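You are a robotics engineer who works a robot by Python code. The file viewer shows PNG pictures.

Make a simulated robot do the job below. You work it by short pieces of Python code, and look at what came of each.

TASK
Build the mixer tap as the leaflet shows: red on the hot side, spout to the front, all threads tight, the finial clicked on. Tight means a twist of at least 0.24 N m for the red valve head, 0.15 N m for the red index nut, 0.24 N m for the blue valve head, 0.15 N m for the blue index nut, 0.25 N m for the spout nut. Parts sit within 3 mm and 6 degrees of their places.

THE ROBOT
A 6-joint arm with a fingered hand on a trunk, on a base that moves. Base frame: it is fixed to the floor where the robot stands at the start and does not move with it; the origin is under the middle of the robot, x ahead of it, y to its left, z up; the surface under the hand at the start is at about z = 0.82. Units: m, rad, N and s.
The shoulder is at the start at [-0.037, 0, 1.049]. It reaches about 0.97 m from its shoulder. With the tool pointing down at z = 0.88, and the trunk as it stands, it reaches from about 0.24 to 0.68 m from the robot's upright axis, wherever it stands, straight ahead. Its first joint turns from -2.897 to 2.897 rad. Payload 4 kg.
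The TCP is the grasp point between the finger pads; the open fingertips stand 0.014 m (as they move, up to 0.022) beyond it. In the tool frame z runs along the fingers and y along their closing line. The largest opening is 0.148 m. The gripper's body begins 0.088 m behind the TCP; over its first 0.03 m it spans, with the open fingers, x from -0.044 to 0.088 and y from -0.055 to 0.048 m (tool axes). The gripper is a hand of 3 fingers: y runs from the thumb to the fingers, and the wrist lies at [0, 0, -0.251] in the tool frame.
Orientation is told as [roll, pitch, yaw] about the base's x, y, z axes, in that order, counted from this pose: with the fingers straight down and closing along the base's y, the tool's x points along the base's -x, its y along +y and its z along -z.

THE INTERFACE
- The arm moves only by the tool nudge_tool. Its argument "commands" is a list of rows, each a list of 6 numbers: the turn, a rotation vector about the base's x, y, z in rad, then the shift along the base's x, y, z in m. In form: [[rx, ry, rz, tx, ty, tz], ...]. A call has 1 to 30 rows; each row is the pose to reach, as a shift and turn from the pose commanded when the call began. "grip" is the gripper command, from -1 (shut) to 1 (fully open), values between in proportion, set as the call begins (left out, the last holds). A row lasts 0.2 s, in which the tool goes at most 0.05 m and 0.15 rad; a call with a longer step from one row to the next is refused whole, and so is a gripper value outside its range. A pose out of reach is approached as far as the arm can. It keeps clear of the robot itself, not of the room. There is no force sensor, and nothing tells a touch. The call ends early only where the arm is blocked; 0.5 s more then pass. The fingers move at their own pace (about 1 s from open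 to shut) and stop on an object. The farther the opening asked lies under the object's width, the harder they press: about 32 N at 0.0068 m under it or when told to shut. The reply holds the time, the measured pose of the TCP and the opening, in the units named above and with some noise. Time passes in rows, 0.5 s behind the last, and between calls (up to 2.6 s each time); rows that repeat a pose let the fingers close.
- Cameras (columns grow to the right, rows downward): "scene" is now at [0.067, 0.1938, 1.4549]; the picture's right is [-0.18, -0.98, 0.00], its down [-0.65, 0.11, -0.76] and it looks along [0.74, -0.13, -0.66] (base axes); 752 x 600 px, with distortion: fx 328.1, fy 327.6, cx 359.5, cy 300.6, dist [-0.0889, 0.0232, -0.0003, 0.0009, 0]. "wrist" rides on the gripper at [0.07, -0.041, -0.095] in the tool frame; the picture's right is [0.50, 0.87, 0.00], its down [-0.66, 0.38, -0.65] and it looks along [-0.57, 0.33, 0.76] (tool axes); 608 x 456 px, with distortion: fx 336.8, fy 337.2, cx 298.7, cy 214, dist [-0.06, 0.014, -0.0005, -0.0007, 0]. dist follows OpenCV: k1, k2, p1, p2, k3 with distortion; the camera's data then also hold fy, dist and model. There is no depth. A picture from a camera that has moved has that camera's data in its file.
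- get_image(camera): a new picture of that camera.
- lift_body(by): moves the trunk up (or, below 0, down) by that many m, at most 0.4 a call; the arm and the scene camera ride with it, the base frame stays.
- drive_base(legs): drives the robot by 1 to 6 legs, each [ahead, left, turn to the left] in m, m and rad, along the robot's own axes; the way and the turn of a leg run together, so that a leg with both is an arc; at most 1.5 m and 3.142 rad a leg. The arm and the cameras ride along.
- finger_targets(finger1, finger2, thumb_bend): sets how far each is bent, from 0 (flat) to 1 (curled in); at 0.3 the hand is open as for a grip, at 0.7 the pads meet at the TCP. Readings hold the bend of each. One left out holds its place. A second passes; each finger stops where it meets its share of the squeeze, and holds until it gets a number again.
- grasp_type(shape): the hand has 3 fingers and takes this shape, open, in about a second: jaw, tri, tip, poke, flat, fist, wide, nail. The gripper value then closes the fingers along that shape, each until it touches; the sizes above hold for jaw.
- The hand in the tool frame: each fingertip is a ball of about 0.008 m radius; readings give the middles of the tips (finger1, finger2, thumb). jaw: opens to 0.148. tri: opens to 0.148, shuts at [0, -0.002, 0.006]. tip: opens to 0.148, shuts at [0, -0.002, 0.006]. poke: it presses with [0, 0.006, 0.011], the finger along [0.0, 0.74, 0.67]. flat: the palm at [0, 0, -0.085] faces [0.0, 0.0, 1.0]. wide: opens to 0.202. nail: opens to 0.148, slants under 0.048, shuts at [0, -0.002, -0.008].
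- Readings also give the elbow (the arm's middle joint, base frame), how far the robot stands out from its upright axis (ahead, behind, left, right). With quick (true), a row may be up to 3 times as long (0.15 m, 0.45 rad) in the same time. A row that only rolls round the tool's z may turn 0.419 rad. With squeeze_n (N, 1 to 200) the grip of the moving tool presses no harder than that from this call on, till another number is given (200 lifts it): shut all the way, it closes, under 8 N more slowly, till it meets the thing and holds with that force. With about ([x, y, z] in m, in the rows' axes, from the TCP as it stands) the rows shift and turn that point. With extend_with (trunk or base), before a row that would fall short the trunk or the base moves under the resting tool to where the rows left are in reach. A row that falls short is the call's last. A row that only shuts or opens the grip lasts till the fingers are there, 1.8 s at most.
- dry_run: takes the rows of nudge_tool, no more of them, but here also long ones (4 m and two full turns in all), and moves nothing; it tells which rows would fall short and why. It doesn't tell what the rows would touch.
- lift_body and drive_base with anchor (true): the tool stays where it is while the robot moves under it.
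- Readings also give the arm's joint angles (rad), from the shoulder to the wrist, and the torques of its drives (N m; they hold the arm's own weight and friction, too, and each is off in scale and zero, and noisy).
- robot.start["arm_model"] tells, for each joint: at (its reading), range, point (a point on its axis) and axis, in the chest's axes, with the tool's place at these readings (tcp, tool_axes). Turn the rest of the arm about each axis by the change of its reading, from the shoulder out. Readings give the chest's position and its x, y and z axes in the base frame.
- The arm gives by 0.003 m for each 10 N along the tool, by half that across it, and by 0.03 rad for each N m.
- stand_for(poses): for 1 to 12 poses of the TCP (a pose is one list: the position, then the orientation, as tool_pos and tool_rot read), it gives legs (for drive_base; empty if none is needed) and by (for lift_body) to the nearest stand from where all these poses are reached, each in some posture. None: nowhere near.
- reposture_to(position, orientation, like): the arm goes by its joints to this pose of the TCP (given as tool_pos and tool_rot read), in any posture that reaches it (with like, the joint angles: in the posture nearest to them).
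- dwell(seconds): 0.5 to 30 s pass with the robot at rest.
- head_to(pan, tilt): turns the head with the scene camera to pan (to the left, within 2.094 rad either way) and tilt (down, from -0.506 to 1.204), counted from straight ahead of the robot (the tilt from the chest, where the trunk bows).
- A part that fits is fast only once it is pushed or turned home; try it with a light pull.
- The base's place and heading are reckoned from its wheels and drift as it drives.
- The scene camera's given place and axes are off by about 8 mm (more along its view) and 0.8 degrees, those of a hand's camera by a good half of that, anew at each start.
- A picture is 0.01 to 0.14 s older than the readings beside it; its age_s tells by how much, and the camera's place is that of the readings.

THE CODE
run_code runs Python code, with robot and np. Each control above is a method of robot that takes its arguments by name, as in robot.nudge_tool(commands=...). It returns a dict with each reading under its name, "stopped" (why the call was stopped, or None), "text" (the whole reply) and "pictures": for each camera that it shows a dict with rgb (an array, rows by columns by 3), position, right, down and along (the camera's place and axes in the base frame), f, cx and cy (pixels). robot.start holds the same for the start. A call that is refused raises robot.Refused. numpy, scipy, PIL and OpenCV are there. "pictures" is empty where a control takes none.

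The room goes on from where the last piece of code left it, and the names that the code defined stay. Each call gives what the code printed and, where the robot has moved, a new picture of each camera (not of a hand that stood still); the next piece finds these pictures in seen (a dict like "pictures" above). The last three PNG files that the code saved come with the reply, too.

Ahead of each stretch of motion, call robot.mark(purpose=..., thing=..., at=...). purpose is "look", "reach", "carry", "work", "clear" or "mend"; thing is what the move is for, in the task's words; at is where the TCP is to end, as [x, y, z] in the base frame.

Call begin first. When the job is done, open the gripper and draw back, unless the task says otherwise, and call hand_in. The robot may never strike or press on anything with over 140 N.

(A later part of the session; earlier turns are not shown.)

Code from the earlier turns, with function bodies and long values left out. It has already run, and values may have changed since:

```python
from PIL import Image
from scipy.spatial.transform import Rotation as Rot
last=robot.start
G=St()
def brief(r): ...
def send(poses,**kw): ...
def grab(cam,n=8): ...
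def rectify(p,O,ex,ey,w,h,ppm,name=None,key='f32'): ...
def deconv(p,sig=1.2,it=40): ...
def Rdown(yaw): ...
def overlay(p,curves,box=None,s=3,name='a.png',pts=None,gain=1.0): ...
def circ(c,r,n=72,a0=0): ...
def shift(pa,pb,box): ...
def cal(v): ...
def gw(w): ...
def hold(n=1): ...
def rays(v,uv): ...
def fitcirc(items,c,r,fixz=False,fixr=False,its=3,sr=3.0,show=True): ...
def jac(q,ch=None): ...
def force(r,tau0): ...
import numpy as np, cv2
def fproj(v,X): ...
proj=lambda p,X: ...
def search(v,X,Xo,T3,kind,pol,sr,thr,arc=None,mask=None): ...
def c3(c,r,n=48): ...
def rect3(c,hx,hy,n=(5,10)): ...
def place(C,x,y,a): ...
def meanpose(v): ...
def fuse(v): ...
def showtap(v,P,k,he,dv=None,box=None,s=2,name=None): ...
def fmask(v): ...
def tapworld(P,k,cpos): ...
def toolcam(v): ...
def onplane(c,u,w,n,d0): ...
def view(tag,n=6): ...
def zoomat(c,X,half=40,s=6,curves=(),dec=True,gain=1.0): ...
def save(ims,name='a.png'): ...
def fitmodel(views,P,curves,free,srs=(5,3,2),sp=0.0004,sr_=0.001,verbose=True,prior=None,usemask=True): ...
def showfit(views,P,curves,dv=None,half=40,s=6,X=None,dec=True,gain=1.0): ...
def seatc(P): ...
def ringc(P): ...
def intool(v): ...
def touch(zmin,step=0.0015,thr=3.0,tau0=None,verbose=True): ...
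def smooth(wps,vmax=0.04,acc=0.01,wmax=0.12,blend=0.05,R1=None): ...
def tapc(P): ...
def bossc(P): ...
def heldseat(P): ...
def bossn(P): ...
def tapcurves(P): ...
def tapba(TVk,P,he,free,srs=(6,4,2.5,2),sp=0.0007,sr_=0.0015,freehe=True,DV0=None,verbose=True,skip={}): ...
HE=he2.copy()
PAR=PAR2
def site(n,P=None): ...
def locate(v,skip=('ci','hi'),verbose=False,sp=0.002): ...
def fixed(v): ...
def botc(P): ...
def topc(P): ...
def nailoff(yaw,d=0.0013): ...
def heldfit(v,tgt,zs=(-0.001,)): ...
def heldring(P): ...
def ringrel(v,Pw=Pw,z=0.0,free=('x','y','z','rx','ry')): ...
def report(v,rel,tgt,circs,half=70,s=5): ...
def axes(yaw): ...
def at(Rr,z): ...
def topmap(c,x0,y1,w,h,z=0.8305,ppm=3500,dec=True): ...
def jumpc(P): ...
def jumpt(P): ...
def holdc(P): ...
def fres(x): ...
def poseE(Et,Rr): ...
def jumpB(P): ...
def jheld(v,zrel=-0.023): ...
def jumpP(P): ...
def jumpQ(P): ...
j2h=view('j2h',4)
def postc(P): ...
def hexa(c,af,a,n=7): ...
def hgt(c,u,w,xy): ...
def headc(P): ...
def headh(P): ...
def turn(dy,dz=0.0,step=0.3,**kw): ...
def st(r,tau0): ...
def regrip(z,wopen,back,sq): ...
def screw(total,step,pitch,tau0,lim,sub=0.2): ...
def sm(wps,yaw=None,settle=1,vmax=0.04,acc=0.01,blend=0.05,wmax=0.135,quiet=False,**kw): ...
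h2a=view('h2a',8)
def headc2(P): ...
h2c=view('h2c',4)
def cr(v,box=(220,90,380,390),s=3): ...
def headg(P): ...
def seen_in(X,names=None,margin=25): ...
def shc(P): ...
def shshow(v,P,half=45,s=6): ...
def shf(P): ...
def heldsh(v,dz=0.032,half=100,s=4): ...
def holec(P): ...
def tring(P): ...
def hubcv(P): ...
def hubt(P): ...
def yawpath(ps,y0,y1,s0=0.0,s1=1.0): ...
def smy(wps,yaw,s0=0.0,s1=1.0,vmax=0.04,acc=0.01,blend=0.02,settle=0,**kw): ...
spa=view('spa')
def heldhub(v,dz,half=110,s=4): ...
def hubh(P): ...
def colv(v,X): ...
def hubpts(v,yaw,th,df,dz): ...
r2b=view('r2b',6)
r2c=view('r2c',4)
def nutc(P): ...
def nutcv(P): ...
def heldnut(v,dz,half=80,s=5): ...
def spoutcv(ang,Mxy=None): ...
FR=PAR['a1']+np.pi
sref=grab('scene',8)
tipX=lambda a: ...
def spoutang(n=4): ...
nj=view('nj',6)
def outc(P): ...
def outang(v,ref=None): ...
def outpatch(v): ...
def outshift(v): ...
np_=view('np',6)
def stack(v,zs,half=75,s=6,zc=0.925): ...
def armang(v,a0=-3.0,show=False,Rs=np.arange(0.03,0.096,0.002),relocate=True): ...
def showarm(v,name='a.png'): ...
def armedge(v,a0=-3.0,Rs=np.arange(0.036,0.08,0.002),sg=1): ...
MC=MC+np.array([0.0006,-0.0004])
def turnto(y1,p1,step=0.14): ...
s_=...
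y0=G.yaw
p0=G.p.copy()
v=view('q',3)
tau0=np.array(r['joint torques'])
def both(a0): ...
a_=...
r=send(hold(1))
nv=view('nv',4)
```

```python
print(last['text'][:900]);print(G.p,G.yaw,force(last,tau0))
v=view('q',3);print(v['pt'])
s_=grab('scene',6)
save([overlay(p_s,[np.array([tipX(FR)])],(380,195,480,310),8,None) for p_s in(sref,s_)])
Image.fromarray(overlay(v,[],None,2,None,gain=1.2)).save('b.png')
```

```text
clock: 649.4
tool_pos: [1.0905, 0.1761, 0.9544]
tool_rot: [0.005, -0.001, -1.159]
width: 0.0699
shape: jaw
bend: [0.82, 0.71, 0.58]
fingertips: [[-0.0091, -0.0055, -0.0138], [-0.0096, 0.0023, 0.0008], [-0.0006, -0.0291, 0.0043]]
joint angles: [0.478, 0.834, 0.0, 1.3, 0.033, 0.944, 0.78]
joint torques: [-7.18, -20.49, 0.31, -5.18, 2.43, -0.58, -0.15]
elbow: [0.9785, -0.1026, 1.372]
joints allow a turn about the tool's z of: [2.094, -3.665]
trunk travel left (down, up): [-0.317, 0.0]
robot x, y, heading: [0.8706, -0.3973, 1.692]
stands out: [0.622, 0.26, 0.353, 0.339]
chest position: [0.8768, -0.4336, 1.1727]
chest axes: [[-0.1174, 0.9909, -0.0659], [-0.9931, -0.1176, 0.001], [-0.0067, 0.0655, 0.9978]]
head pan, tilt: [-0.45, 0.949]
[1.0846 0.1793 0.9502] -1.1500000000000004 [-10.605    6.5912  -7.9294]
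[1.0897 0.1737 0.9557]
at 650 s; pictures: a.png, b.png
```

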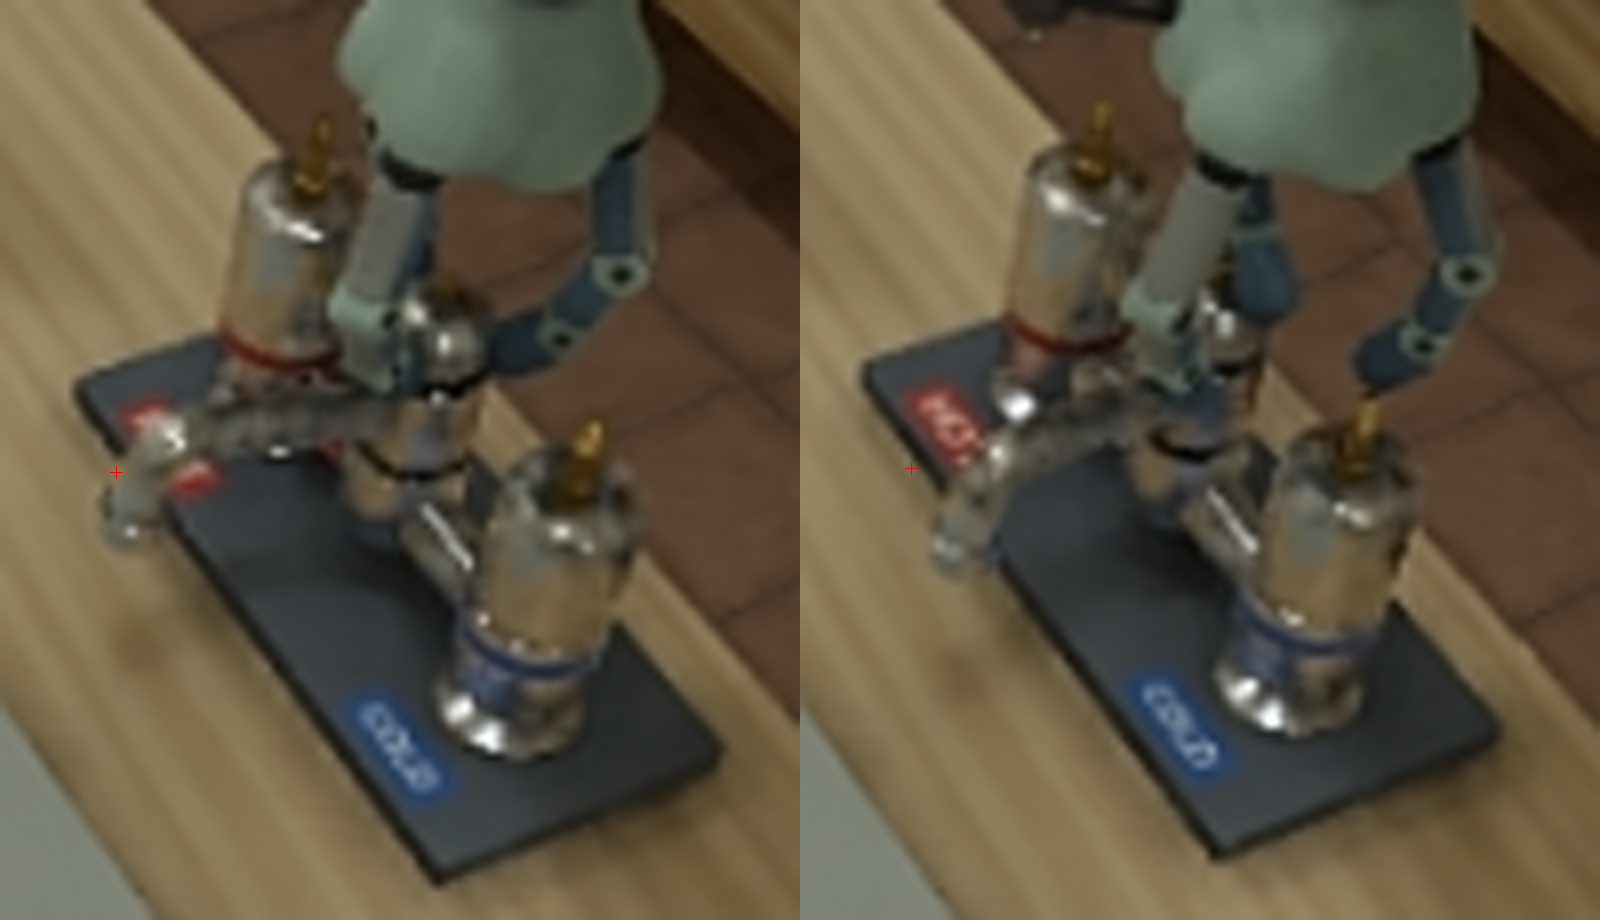

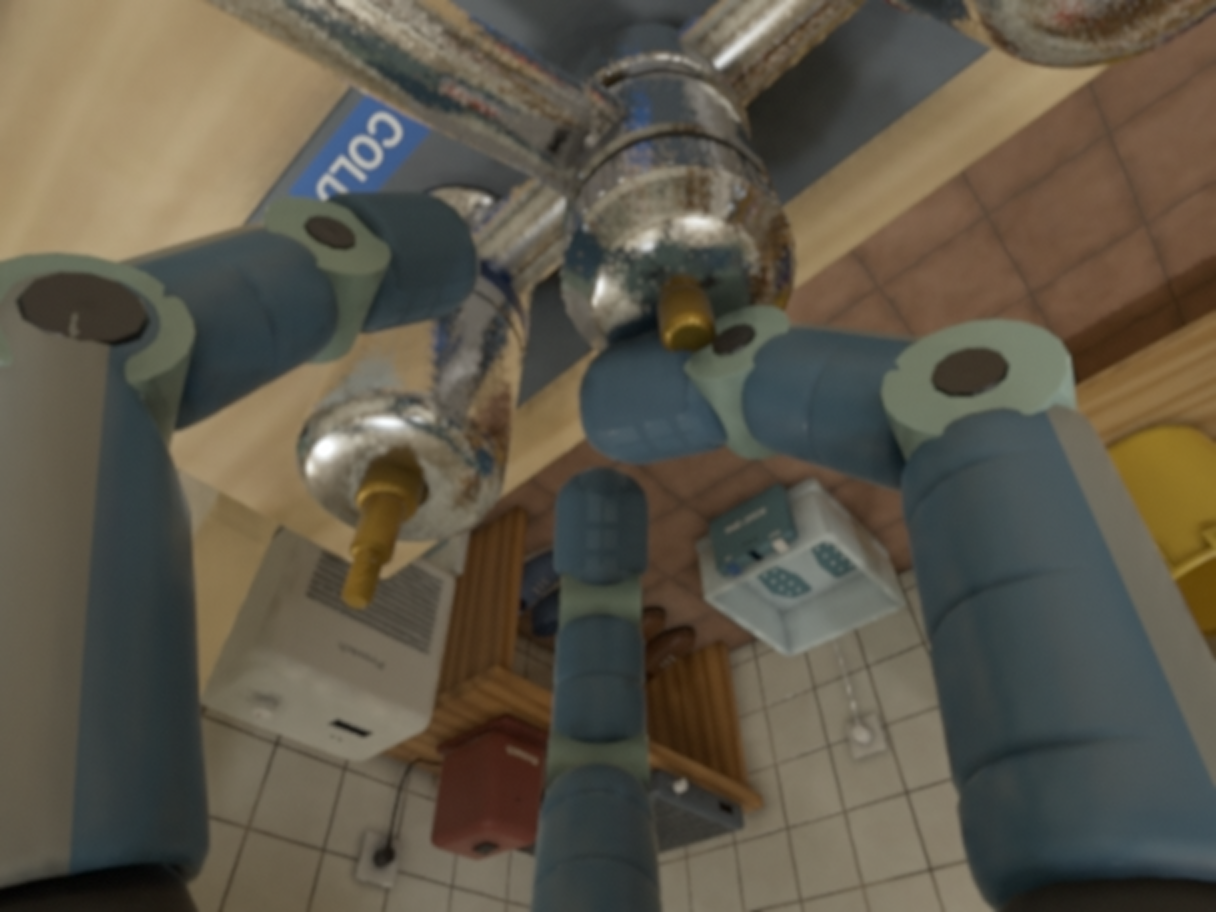

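```python
robot.mark(purpose='mend',thing='spout nut',at=[1.08,0.185,1.0])
p0=G.p.copy()
r=send([(p0+[0.005,-0.004,0.006],G.R),(p0+[0.006,-0.005,0.016],G.R),(p0+[0.006,-0.005,0.028],G.R),(p0+[0.005,-0.004,0.042],G.R)]);print(brief(r),force(r,tau0),r['fingertips'])
r=smy([[1.06,0.182,1.003],[1.035,0.18,1.0]],-0.41,vmax=0.012,acc=0.006,blend=0.01,settle=1,grip=gw(0.056))
z1=view('z1',8);print(z1['pt'],r['fingertips'])
```

```text
p [1.0901 0.1734 0.9932] rpy [ 0.004  0.001 -1.152] w 0.0514 q [0.48 0.77 0.   1.3  0.04 1.01 0.77] stop None t 651.0 [-0.4576  0.0994 -1.0931] [[0.029, 0.0172, 0.0061], [-0.0285, 0.0174, 0.0063], [0.0002, -0.0327, 0.0054]]
8 0.0104 p [1.0353 0.1802 1.0001] rpy [ 0.001 -0.001 -0.41 ] w 0.0561 q [0.4  0.73 0.   1.35 0.03 1.   0.11] stop None t 653.2
[1.0356 0.1791 0.9997] [[0.0302, 0.0178, 0.0059], [-0.0308, 0.0177, 0.0058], [-0.0007, -0.0361, 0.0055]]
at 653 s; pictures: scene, wrist
```

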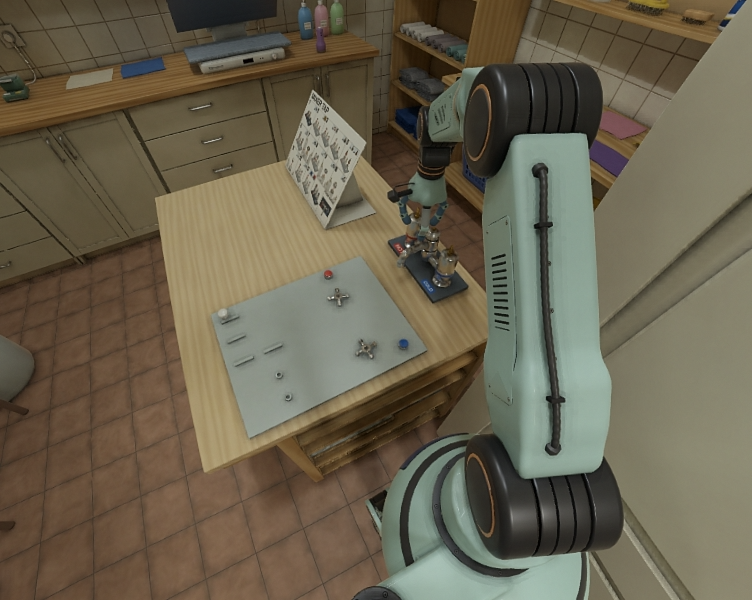

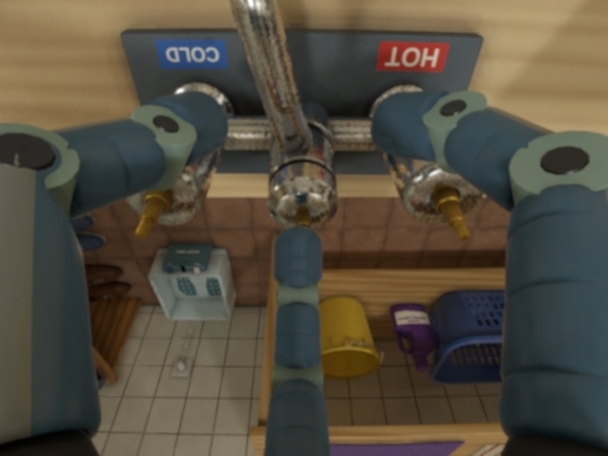

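```python
PAR_old=dict(PAR)
P0=dict(PAR,x1=PAR['x1']-0.001,y1=PAR['y1']+0.006)
P_,_,d=tapba([(z1,1)],P0,HE,['x1','y1','a1'],srs=(12,8,4,2),sp=0.0005,freehe=False,verbose=True,skip={'*':('ci','hi','co','ho')})
PAR.update(P_);M=site('mid');H=site('hot');Cc=site('cold');FR=PAR['a1']+np.pi;print(M,H,Cc,PAR['a1'])
def locate(v,skip=('ci','hi','co','ho'),verbose=False,sp=0.002):
    _,_,d=tapba([(v,1)],PAR,HE,[],srs=(6,3,2),sp=sp,freehe=False,verbose=verbose,skip={'*':skip})
    v['dv']=d[0];v['P']=v['pt']+d[0,:3];v['Rr']=Rot.from_rotvec(d[0,3:]).as_matrix()@v['Rt'];return v['P']
print(locate(z1),armang(z1,13))
zs=[(0.896,0.0188),(0.899,0.0188),(0.9365,0.0188),(0.940,0.0188)]
save([stack(z1,[],60,7,0.935),stack(z1,zs,60,7,0.935)],'a.png')
PAR_new=dict(PAR);PAR.update(PAR_old);M=site('mid')
save([stack(nj,[],60,7,0.935),stack(np_,[],60,7,0.935)],'b.png')
PAR.update(PAR_new);M=site('mid')
```

```text
z1 [ 0.   0.   0.1 -0.2  0.3  0. ] {'lc': (30, 0.18), 'lh': (30, 0.08), 'pl': (35, 0.09)}
x1=1082.71(0.55) y1=187.33(0.58) a1=115.46(1.73)
[1.0827 0.1873 0.9048] [1.0735 0.2668 0.9048] [1.0919 0.1079 0.9048] 0.11545847363895116
[1.0356 0.1791 0.9998] (np.float64(13.66), 18, np.float64(0.088), np.float64(-0.28))
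at 653 s; pictures: a.png, b.png
```

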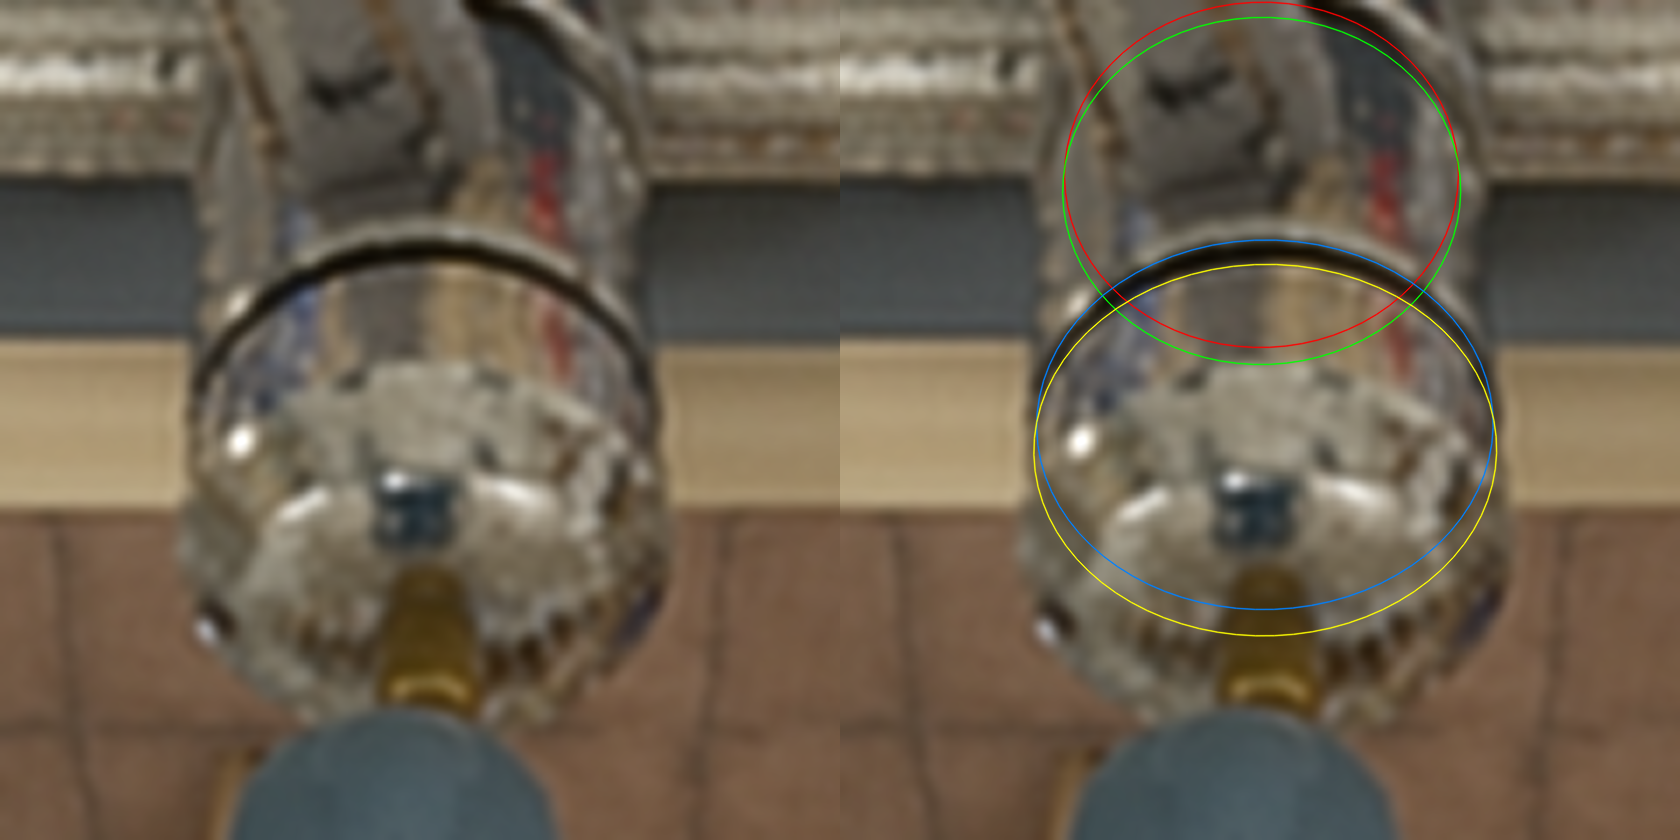

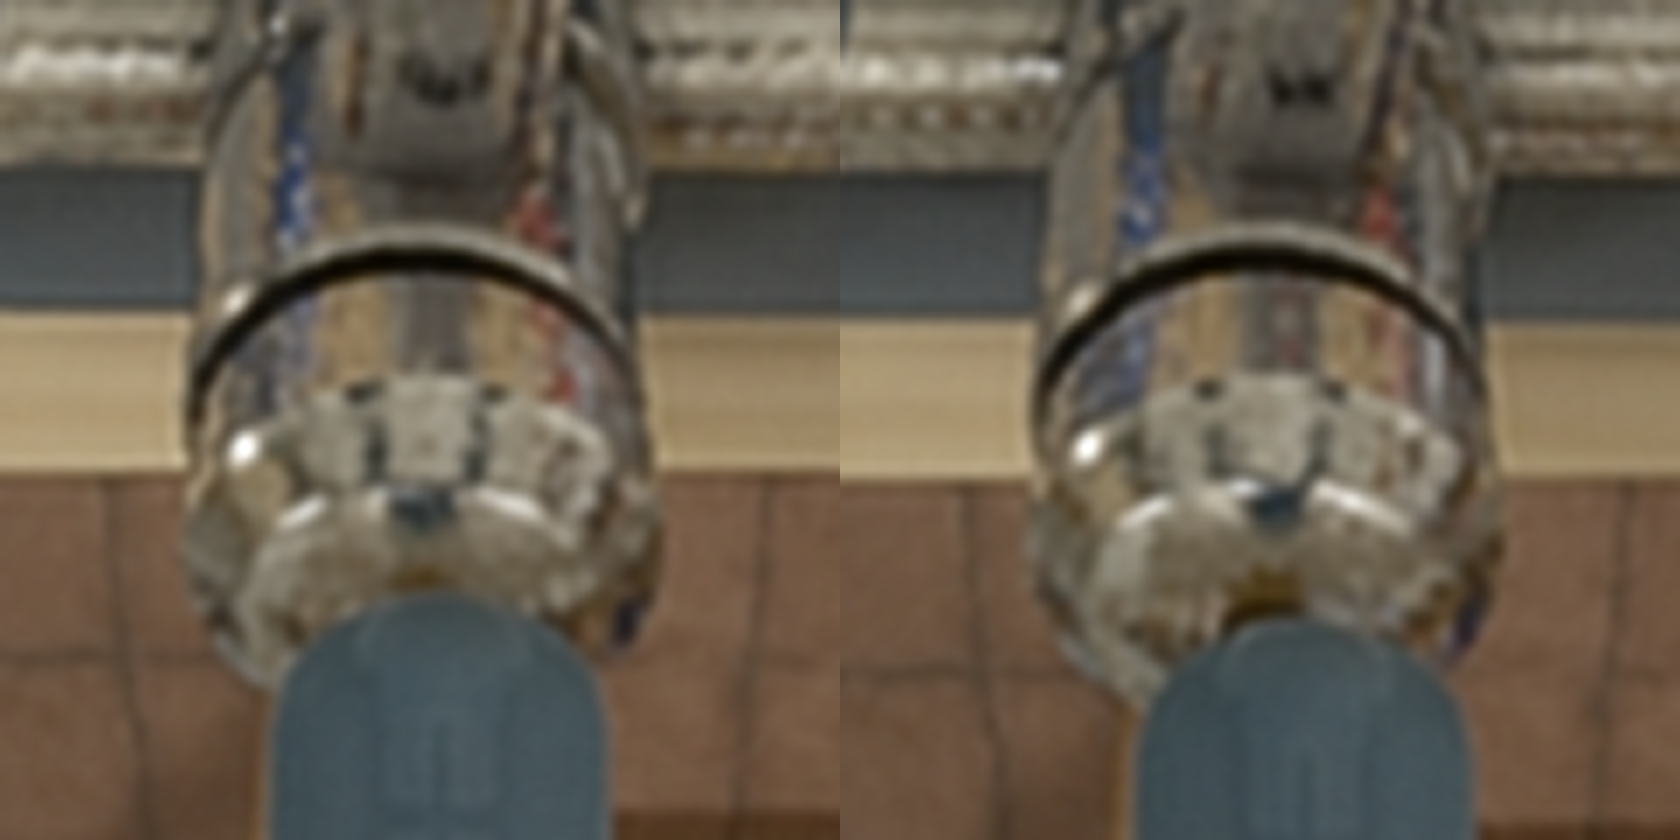

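```python
MC=M[:2]+np.array([-0.0005,0.0006])
robot.mark(purpose='work',thing='spout nut',at=[float(MC[0]),float(MC[1]),0.9515])
r=smy([[MC[0],MC[1],0.995],[MC[0],MC[1],0.9518]],0.05,s0=0.0,s1=0.7,vmax=0.018,acc=0.008,blend=0.012,settle=1,grip=gw(0.048))
v=view('q',6);print(v['pt'],locate(v),M,armang(v,13))
save([zoomat(cal(fixed(v)),v['P'],100,4,[circ(np.r_[M[:2],0.940],0.019),circ(np.r_[M[:2],0.952],0.019),circ(np.r_[M[:2],0.9695],0.0036)],gain=1.2)[0]]);z2=v
```

```text
8 0.018 p [1.0834 0.1883 0.9514] rpy [0.004 0.004 0.054] w 0.0473 q [ 0.47  0.85  0.    1.26  0.04  0.96 -0.43] stop None t 655.1
[1.0835 0.1873 0.9517] [1.0837 0.1876 0.9512] [1.0827 0.1873 0.9048] (np.float64(13.86), 7, np.float64(0.046), np.float64(-0.8))
at 655 s; pictures: scene, wrist, a.png
```

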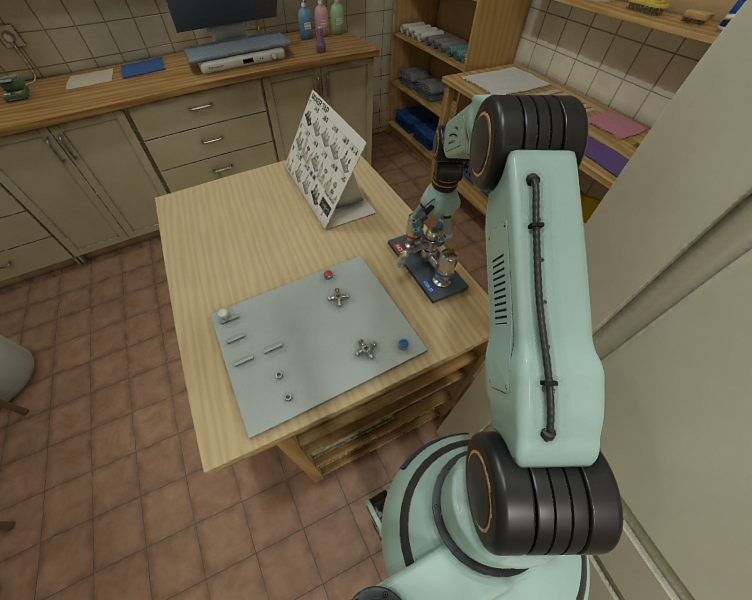

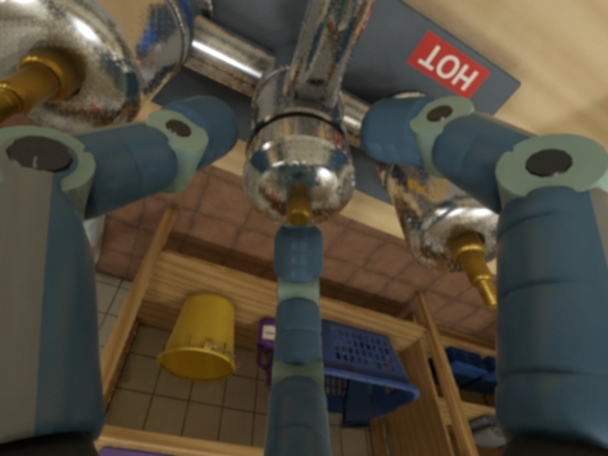

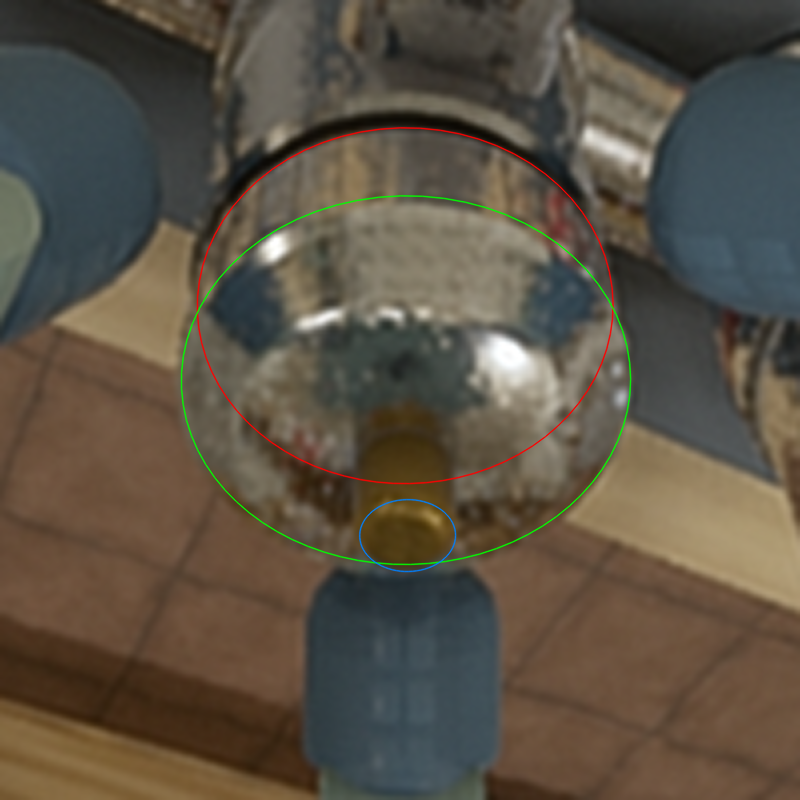

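```python
MC=MC+np.array([-0.0007,0.0])
r=send([(np.r_[MC,0.9515],G.R)]);tau0=np.array(r['joint torques']);tau0[6]=-0.04
r=send(hold(2),grip=-1,squeeze_n=35);st(r,tau0);w0=r['width'];a_=13.8
def armbest(v,a0):
    for d_ in(0,-3,-6,-9,3):
        e=armang(v,a0+d_,relocate=(d_==0))
        if e and abs(e[3])<0.9 and e[1]>=4: return e
    return None
for k in range(9):
    r=turn(-0.22 if k==0 else -0.09,0,step=0.12);F=st(r,tau0);t7=r['joint torques'][6]-tau0[6]
    if r['width']<w0-0.0025 or np.hypot(F[0],F[1])>11: print('slip?');break
    v=view('q',2);e=armbest(v,a_);a_=e[0] if e else a_;print('     spout',e)
    if t7>0.62 or a_<2.5: break
r=turn(0.15,0,grip=gw(0.05));r=send(hold(1));print(r['width'])
nv=view('nv',4);e=armbest(nv,a_);print('released',e)
locate(nv);save([overlay(deconv(cal(fixed(nv)),1.1,20),spoutcv(FR)+spoutcv(FR+np.radians(5)),(120,0,440,240),4,None,gain=1.2)])
```

```text
yaw 0.05 err 0.002 zc 0.9515 p [1.0814 0.1863 0.9492] F [1.8 3.  1.7] t7 -0.03 w 0.0314 q7 -0.42
yaw -0.17 err 0.005 zc 0.9515 p [1.0828 0.1865 0.9497] F [-1.7  3.7  3.2] t7 0.14 w 0.0306 q7 -0.20
     spout (np.float64(14.19), 4, np.float64(0.038), np.float64(-0.0))
yaw -0.26 err 0.009 zc 0.9515 p [1.0824 0.1862 0.9496] F [-0.2  1.2  3.5] t7 0.34 w 0.0305 q7 -0.11
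     spout (np.float64(11.52), 7, np.float64(0.048), np.float64(-0.0))
yaw -0.35 err 0.013 zc 0.9515 p [1.0823 0.1861 0.9498] F [1.5 3.7 2.7] t7 0.54 w 0.0305 q7 -0.02
     spout (np.float64(8.54), 4, np.float64(0.038), np.float64(-0.03))
yaw -0.44 err 0.018 zc 0.9515 p [1.08   0.1876 0.9496] F [1.5 2.8 2.9] t7 0.73 w 0.0304 q7 0.07
     spout (np.float64(5.15), 6, np.float64(0.04), np.float64(-0.0))
0.0501
released (np.float64(4.33), 4, np.float64(0.036), np.float64(0.05))
at 662 s; pictures: scene, wrist, a.png
```

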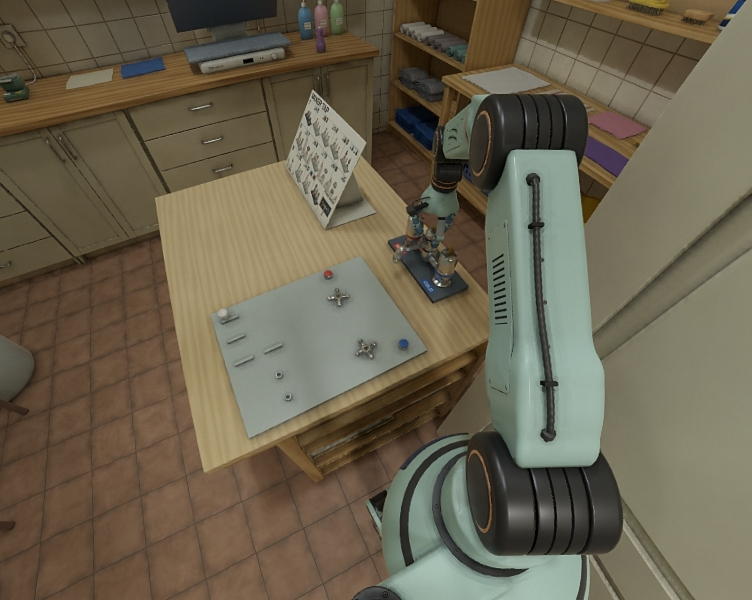

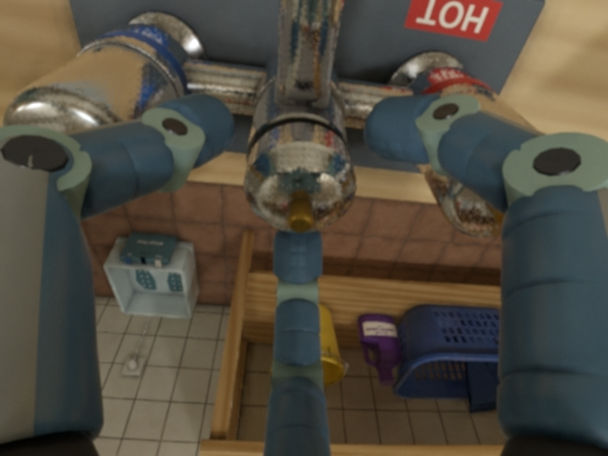

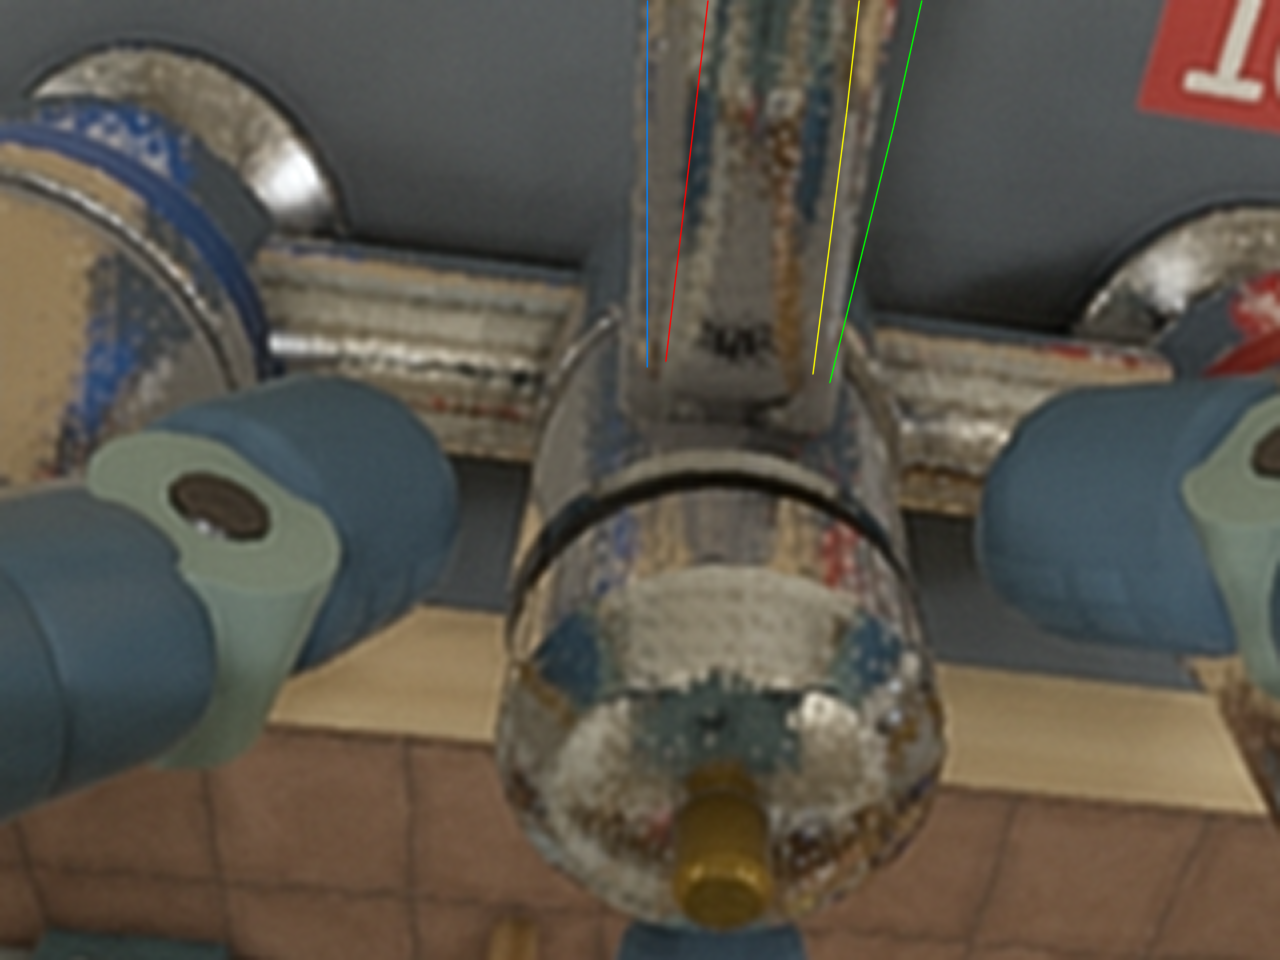

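```python
uF=np.array([np.cos(FR),np.sin(FR),0]);ey=np.array([-np.sin(PAR['a1']),np.cos(PAR['a1']),0]);ex=-uF
p_=np.r_[M[:2],0.943]+0.082*uF-0.060*ey-np.array([0.0005,0,0])
robot.mark(purpose='work',thing='spout',at=[float(a) for a in p_+0.016*ey])
r=smy([[MC[0],MC[1],0.995],p_+[0.004,0.004,0.05],p_],-0.41,s0=0.0,s1=0.5,vmax=0.022,acc=0.008,blend=0.015,settle=0);tau0=np.array(r['joint torques'])
za=view('za',4);print(armang(za,4))
def outpatch(v):
    locate(v);c=cal(fixed(v));o=np.r_[M[:2],0.912]+0.135*uF-0.03*ey
    return rectify(c,o,ey,ex,0.055,0.024,4000).astype(np.float32).mean(2)
A0=outpatch(za);T0=A0[20:90,35:145]
def outshift(v):
    B=outpatch(v);R_=cv2.matchTemplate(B,T0,cv2.TM_CCOEFF_NORMED);j=np.unravel_index(R_.argmax(),R_.shape);return np.degrees(-(j[1]-35)/4000/0.1124),R_.max()
r=send([(p_+ey*d,G.R) for d in(0.004,0.008,0.011)]);d=0.011
for k in range(7):
    F=force(r,tau0);zb=view('zb',3);a_,q_=outshift(zb);print(round(d,4),r['tool_pos'],np.round(F,1),'turned %.1f (%.2f)'%(a_,q_))
    if np.linalg.norm(F)>11.5 or a_<-4.3: break
    d+=0.002;r=send([(p_+ey*d,G.R)])
r=send([(p_+ey*d_,G.R) for d_ in(d-0.005,d-0.010,d-0.015)]);print(r['tool_pos'],force(r,tau0))
zc=view('zc',6);print(outshift(zc))
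save([overlay(deconv(cal(fixed(v)),1.1,20),outc(dict(a=0,z=0.9,r=0.011,h=0.0125))+outc(dict(a=0.004,z=0.9,r=0.011,h=0.0125)),(340,0,520,140),4,None,gain=1.2) for v in(za,zc)])
```

```text
11 0.022 p [1.0068 0.1182 0.9426] rpy [-0.004  0.    -0.412] w 0.0492 q [0.38 0.66 0.   1.68 0.04 0.74 0.13] stop None t 664.1
(np.float64(1.69), 4, np.float64(0.072), np.float64(0.25))
0.011 [1.0054, 0.1275, 0.9439] [-0.1  1.8 -1.2] turned -0.3 (0.92)
0.013 [1.0071, 0.1293, 0.9436] [ 0.9  3.6 -0.2] turned -0.6 (0.92)
0.015 [1.0059, 0.1297, 0.9442] [ 1.   5.  -2.4] turned -1.3 (0.93)
0.017 [1.0048, 0.1304, 0.9438] [ 1.3  6.6 -3. ] turned -2.3 (0.94)
0.019 [1.0049, 0.1326, 0.9438] [ 1.   9.  -2.8] turned -2.5 (0.93)
0.021 [1.0051, 0.1335, 0.9456] [ 0.9 12.  -2.7] turned -2.7 (0.92)
[1.008, 0.121, 0.9446] [ 1.6     5.2161 -2.8147]
(np.float64(-2.548744640261669), np.float32(0.9695045))
at 669 s; pictures: scene, wrist, a.png
```

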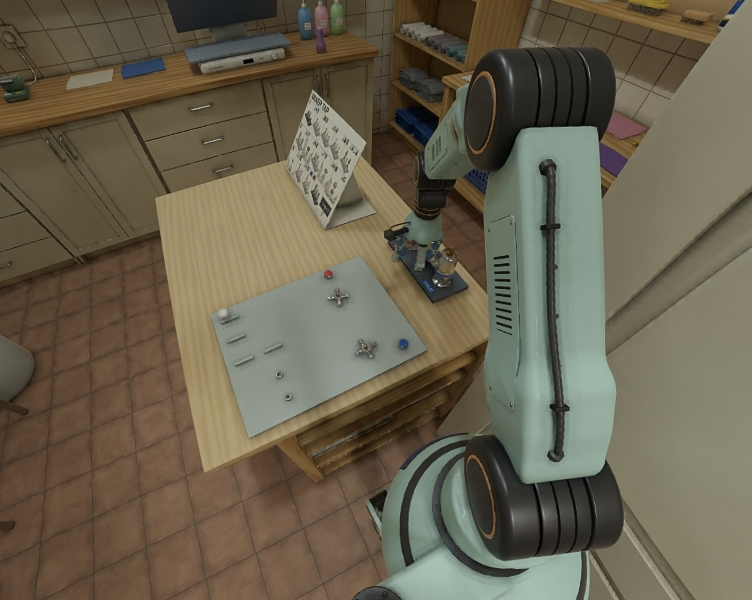

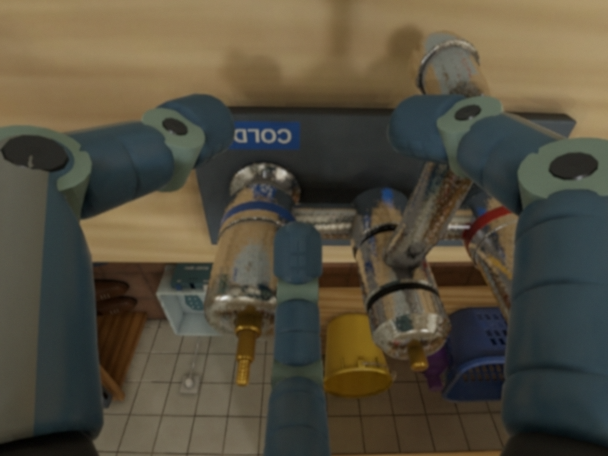

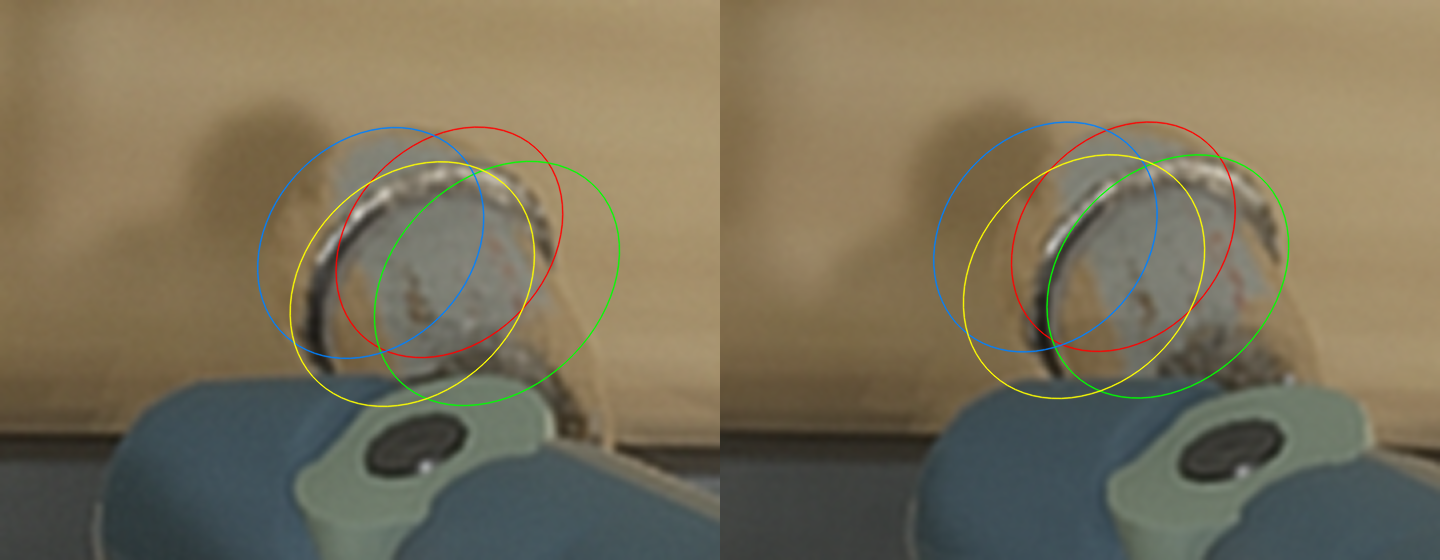

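```python
robot.mark(purpose='clear',thing='spout',at=[0.97,0.15,1.0])
r=sm([G.p+[0,-0.008,0.008],G.p+[-0.004,-0.008,0.04],[0.975,0.145,1.0]],vmax=0.018,acc=0.007,blend=0.008,settle=1,grip=gw(0.046))
zd=view('zd',8);print(zd['pt'],locate(zd),armang(zd,1),r['fingertips'])
save([overlay(deconv(cal(fixed(zd)),1.1,20),outc(dict(a=0,z=0.9,r=0.011,h=0.0125))+spoutcv(FR),(230,0,480,330),3,None,gain=1.2)])
```

```text
9 p [0.9744 0.1442 0.9988] rpy [-0.003  0.    -0.411] w 0.0468 q [0.31 0.61 0.   1.58 0.03 0.89 0.2 ] stop None t 671.6
[0.9743 0.1448 0.9988] [0.9744 0.1444 0.9992] (np.float64(1.06), 16, np.float64(0.08), np.float64(0.2)) [[0.0267, 0.016, 0.0067], [-0.0271, 0.0151, 0.0061], [0.0002, -0.031, 0.0063]]
at 672 s; pictures: scene, wrist, a.png
```

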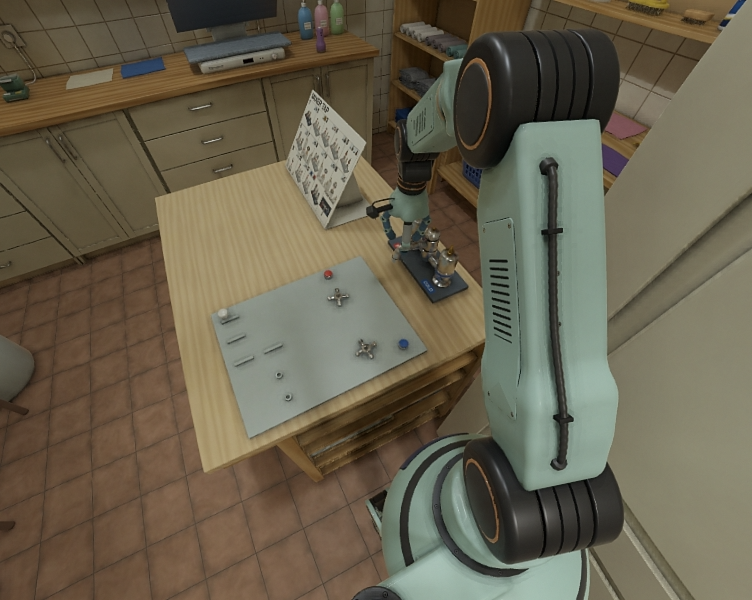

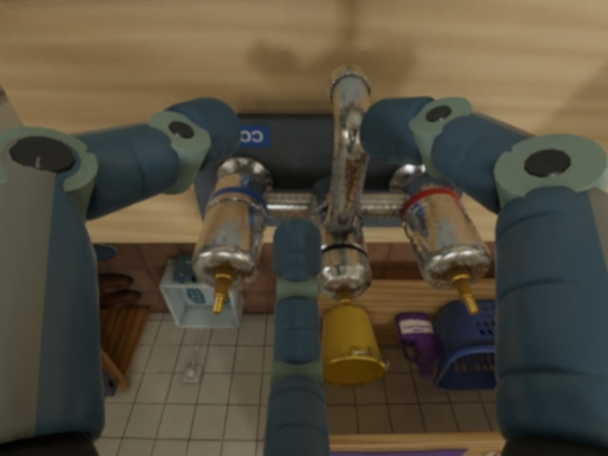

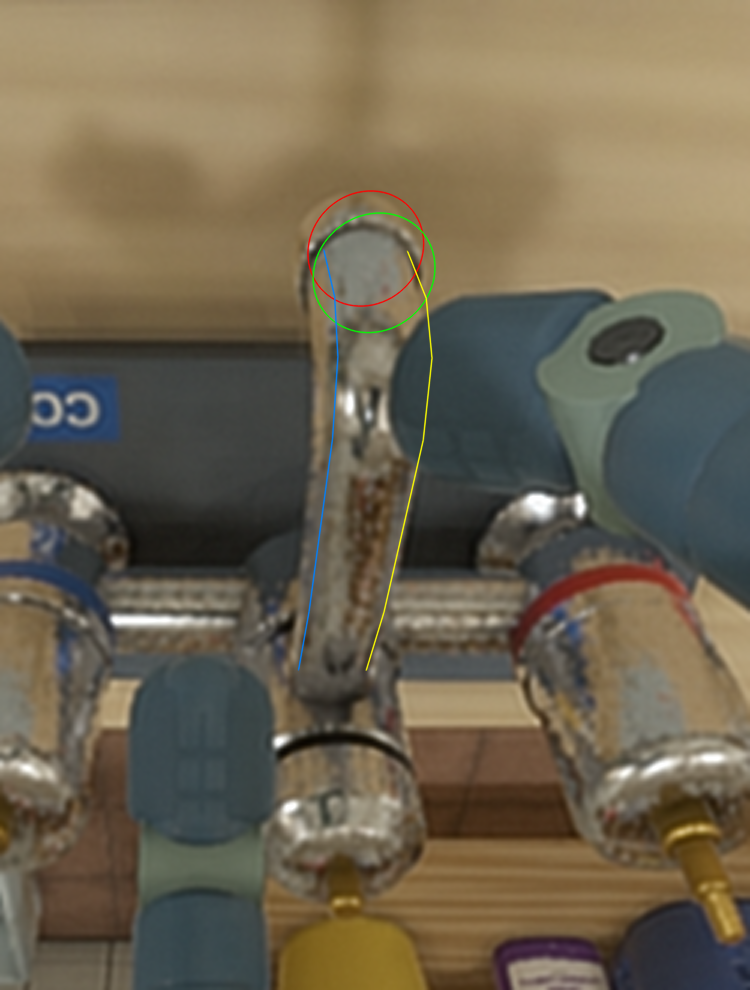

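```python
def revcv(P,prof): return [circ([P['x'],P['y'],P['z']+h],r_) for h,r_ in prof]
PF=dict(x=0.499,y=0.184,z=0.8305);prof=[(0,0.0095),(0.008,0.0095),(0.021,0.0125),(0.033,0.002)]
vs=[r2b,r2c,h2c,spa,h2a,j2h]
save([zoomat(cal(v),[0.499,0.184,0.846],50,4,revcv(PF,prof),gain=1.1)[0] for v in vs[:4]],'a.png')
save([zoomat(cal(v),[0.499,0.184,0.846],40,5,[],gain=1.1)[0] for v in(h2c,spa,h2a,j2h)],'b.png')
```

```text
at 672 s; pictures: a.png, b.png
```

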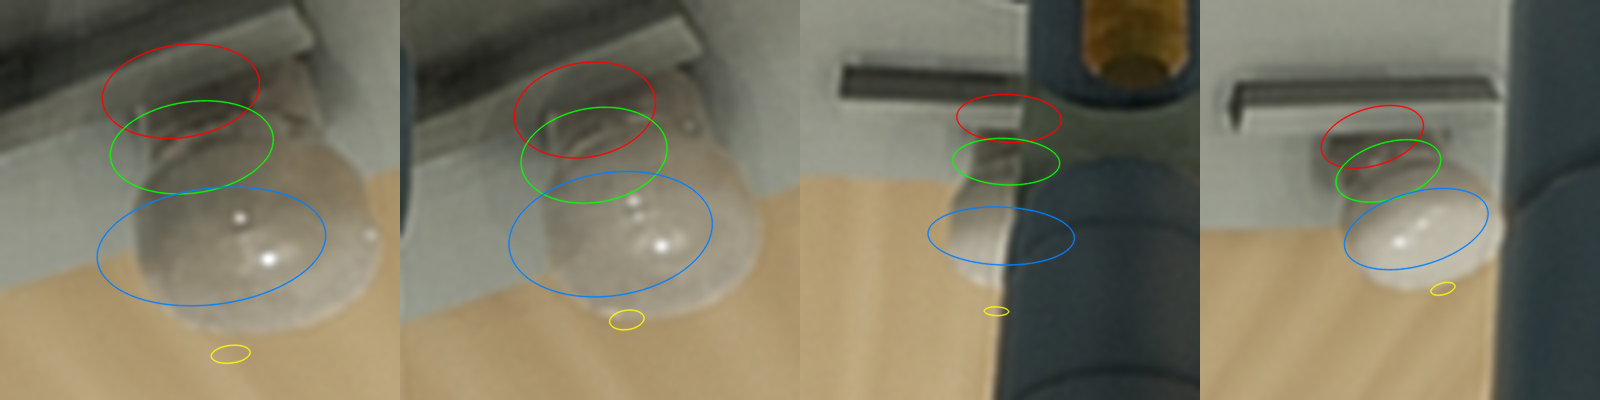

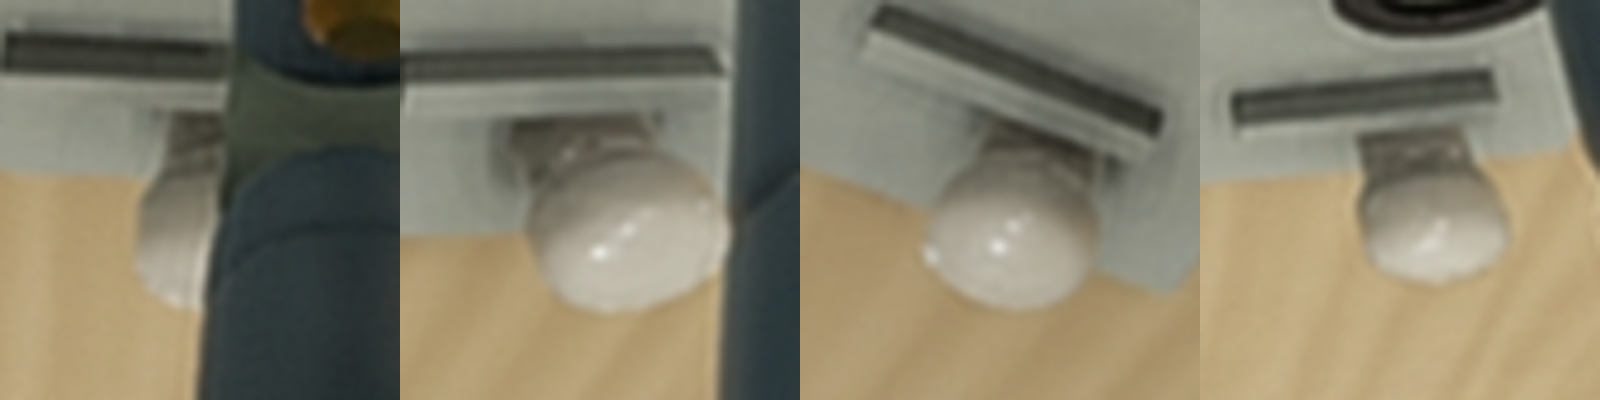

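```python
import inspect
for nm,X in dict(fin=(0.496,0.188,0.845),h1=(0.797,0.15,0.84),h2=(0.82,-0.025,0.84),red=(0.793,0.237,0.835),blue=(0.91,-0.045,0.835)).items():
    print(nm,[(a,b) for a,b,c in seen_in(X)])
import glob,os
print(sorted(glob.glob('/tmp/*.png'),key=os.path.getmtime)[-10:],os.getcwd())
```

```text
fin [(0.154, 'r2b'), (0.173, 'r2c'), (0.178, 'r2a'), (0.246, 'spa'), (0.272, 'h2a'), (0.307, 'j2h'), (0.31, 'j2a'), (0.32, 'j2i'), (0.385, 'W2'), (0.411, 'W0'), (0.47, 'v0'), (0.47, 'c0'), (0.476, 'W5'), (0.507, 'W4'), (0.515, 'h1k'), (0.523, 'h1f'), (0.523, 'h1j'), (0.537, 'nh'), (0.538, 'ng'), (0.543, 'nf'), (0.546, 'h1e'), (0.578, 'W3'), (0.578, 'ne'), (0.588, 'nd'), (0.592, 'h2e')]
h1 [(0.145, 's1d'), (0.16, 's1b'), (0.16, 'cb_'), (0.191, 'spc'), (0.222, 'nb'), (0.242, 'nc'), (0.248, 'na'), (0.26, 'k1b'), (0.268, 'h1a'), (0.288, 'j1b'), (0.288, 'j1c'), (0.296, 'j1h'), (0.297, 'j1g'), (0.297, 'j2a'), (0.298, 'k1a'), (0.3, 'j1d'), (0.308, 'k2b'), (0.311, 'j1i'), (0.32, 'j1a'), (0.32, 'j1f'), (0.327, 'j1e'), (0.33, 'h1f'), (0.33, 'h2g'), (0.332, 'k2c'), (0.348, 'k2a'), (0.354, 'h1e'), (0.366, 'h1k'), (0.369, 'h1j'), (0.371, 'h1h'), (0.372, 'h1i'), (0.376, 'h2f'), (0.376, 'nh'), (0.378, 'ng'), (0.381, 'nf'), (0.385, 'ne'), (0.395, 'nd'), (0.4, 'h2e'), (0.424, 'v0'), (0.424, 'c0'), (0.43, 'W5'), (0.461, 'W4'), (0.539, 'W3'), (0.572, 'W0'), (0.586, 'W2')]
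h2 [(0.112, 'h1d'), (0.116, 'h1b'), (0.128, 'nc'), (0.134, 'na'), (0.229, 'j1a'), (0.232, 'j1f'), (0.239, 'j1e'), (0.298, 'k1a'), (0.346, 'W4'), (0.357, 'nd'), (0.368, 'h2i'), (0.369, 'h2h'), (0.412, 'h1h'), (0.412, 'h1i'), (0.414, 'h1j'), (0.415, 'h1k'), (0.416, 'nh'), (0.417, 'ng'), (0.42, 'nf'), (0.423, 'W3'), (0.599, 'W2')]
red [(0.126, 'c1b'), (0.126, 'c1c'), (0.137, 'c1d'), (0.142, 'c1a'), (0.169, 's2a'), (0.2, 's1c'), (0.201, 's1d'), (0.213, 'c2d'), (0.216, 's1b'), (0.216, 'cb_'), (0.217, 'c2a'), (0.236, 's1e'), (0.246, 's1a'), (0.246, 'ca'), (0.252, 'h1c'), (0.254, 'r1b'), (0.26, 'spa'), (0.263, 'r1a'), (0.267, 'h1d'), (0.27, 'h1b'), (0.283, 'nb'), (0.303, 'nc'), (0.308, 'na'), (0.341, 'h1k'), (0.346, 'h1j'), (0.351, 'h1h'), (0.351, 'h1i'), (0.354, 'j2h'), (0.354, 'h1f'), (0.356, 'nh'), (0.358, 'j2a'), (0.358, 'ng'), (0.361, 'nf'), (0.367, 'j2i'), (0.371, 'j1a'), (0.378, 'h1e'), (0.4, 'h2f'), (0.423, 'h2e'), (0.484, 'v0'), (0.484, 'c0'), (0.491, 'W5'), (0.522, 'W4'), (0.588, 'W2'), (0.6, 'W3'), (0.603, 'W0')]
blue [(0.291, 'ne'), (0.301, 'nd'), (0.319, 'h1l'), (0.322, 'h1m'), (0.33, 'h2i'), (0.332, 'h2h'), (0.359, 'k1a'), (0.37, 'h1h'), (0.37, 'h1i'), (0.374, 'h1j'), (0.376, 'h1k'), (0.409, 'W3'), (0.662, 'W2')]
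[] /workdir/runs/start0
at 672 s; pictures: none, as the robot has not moved
```

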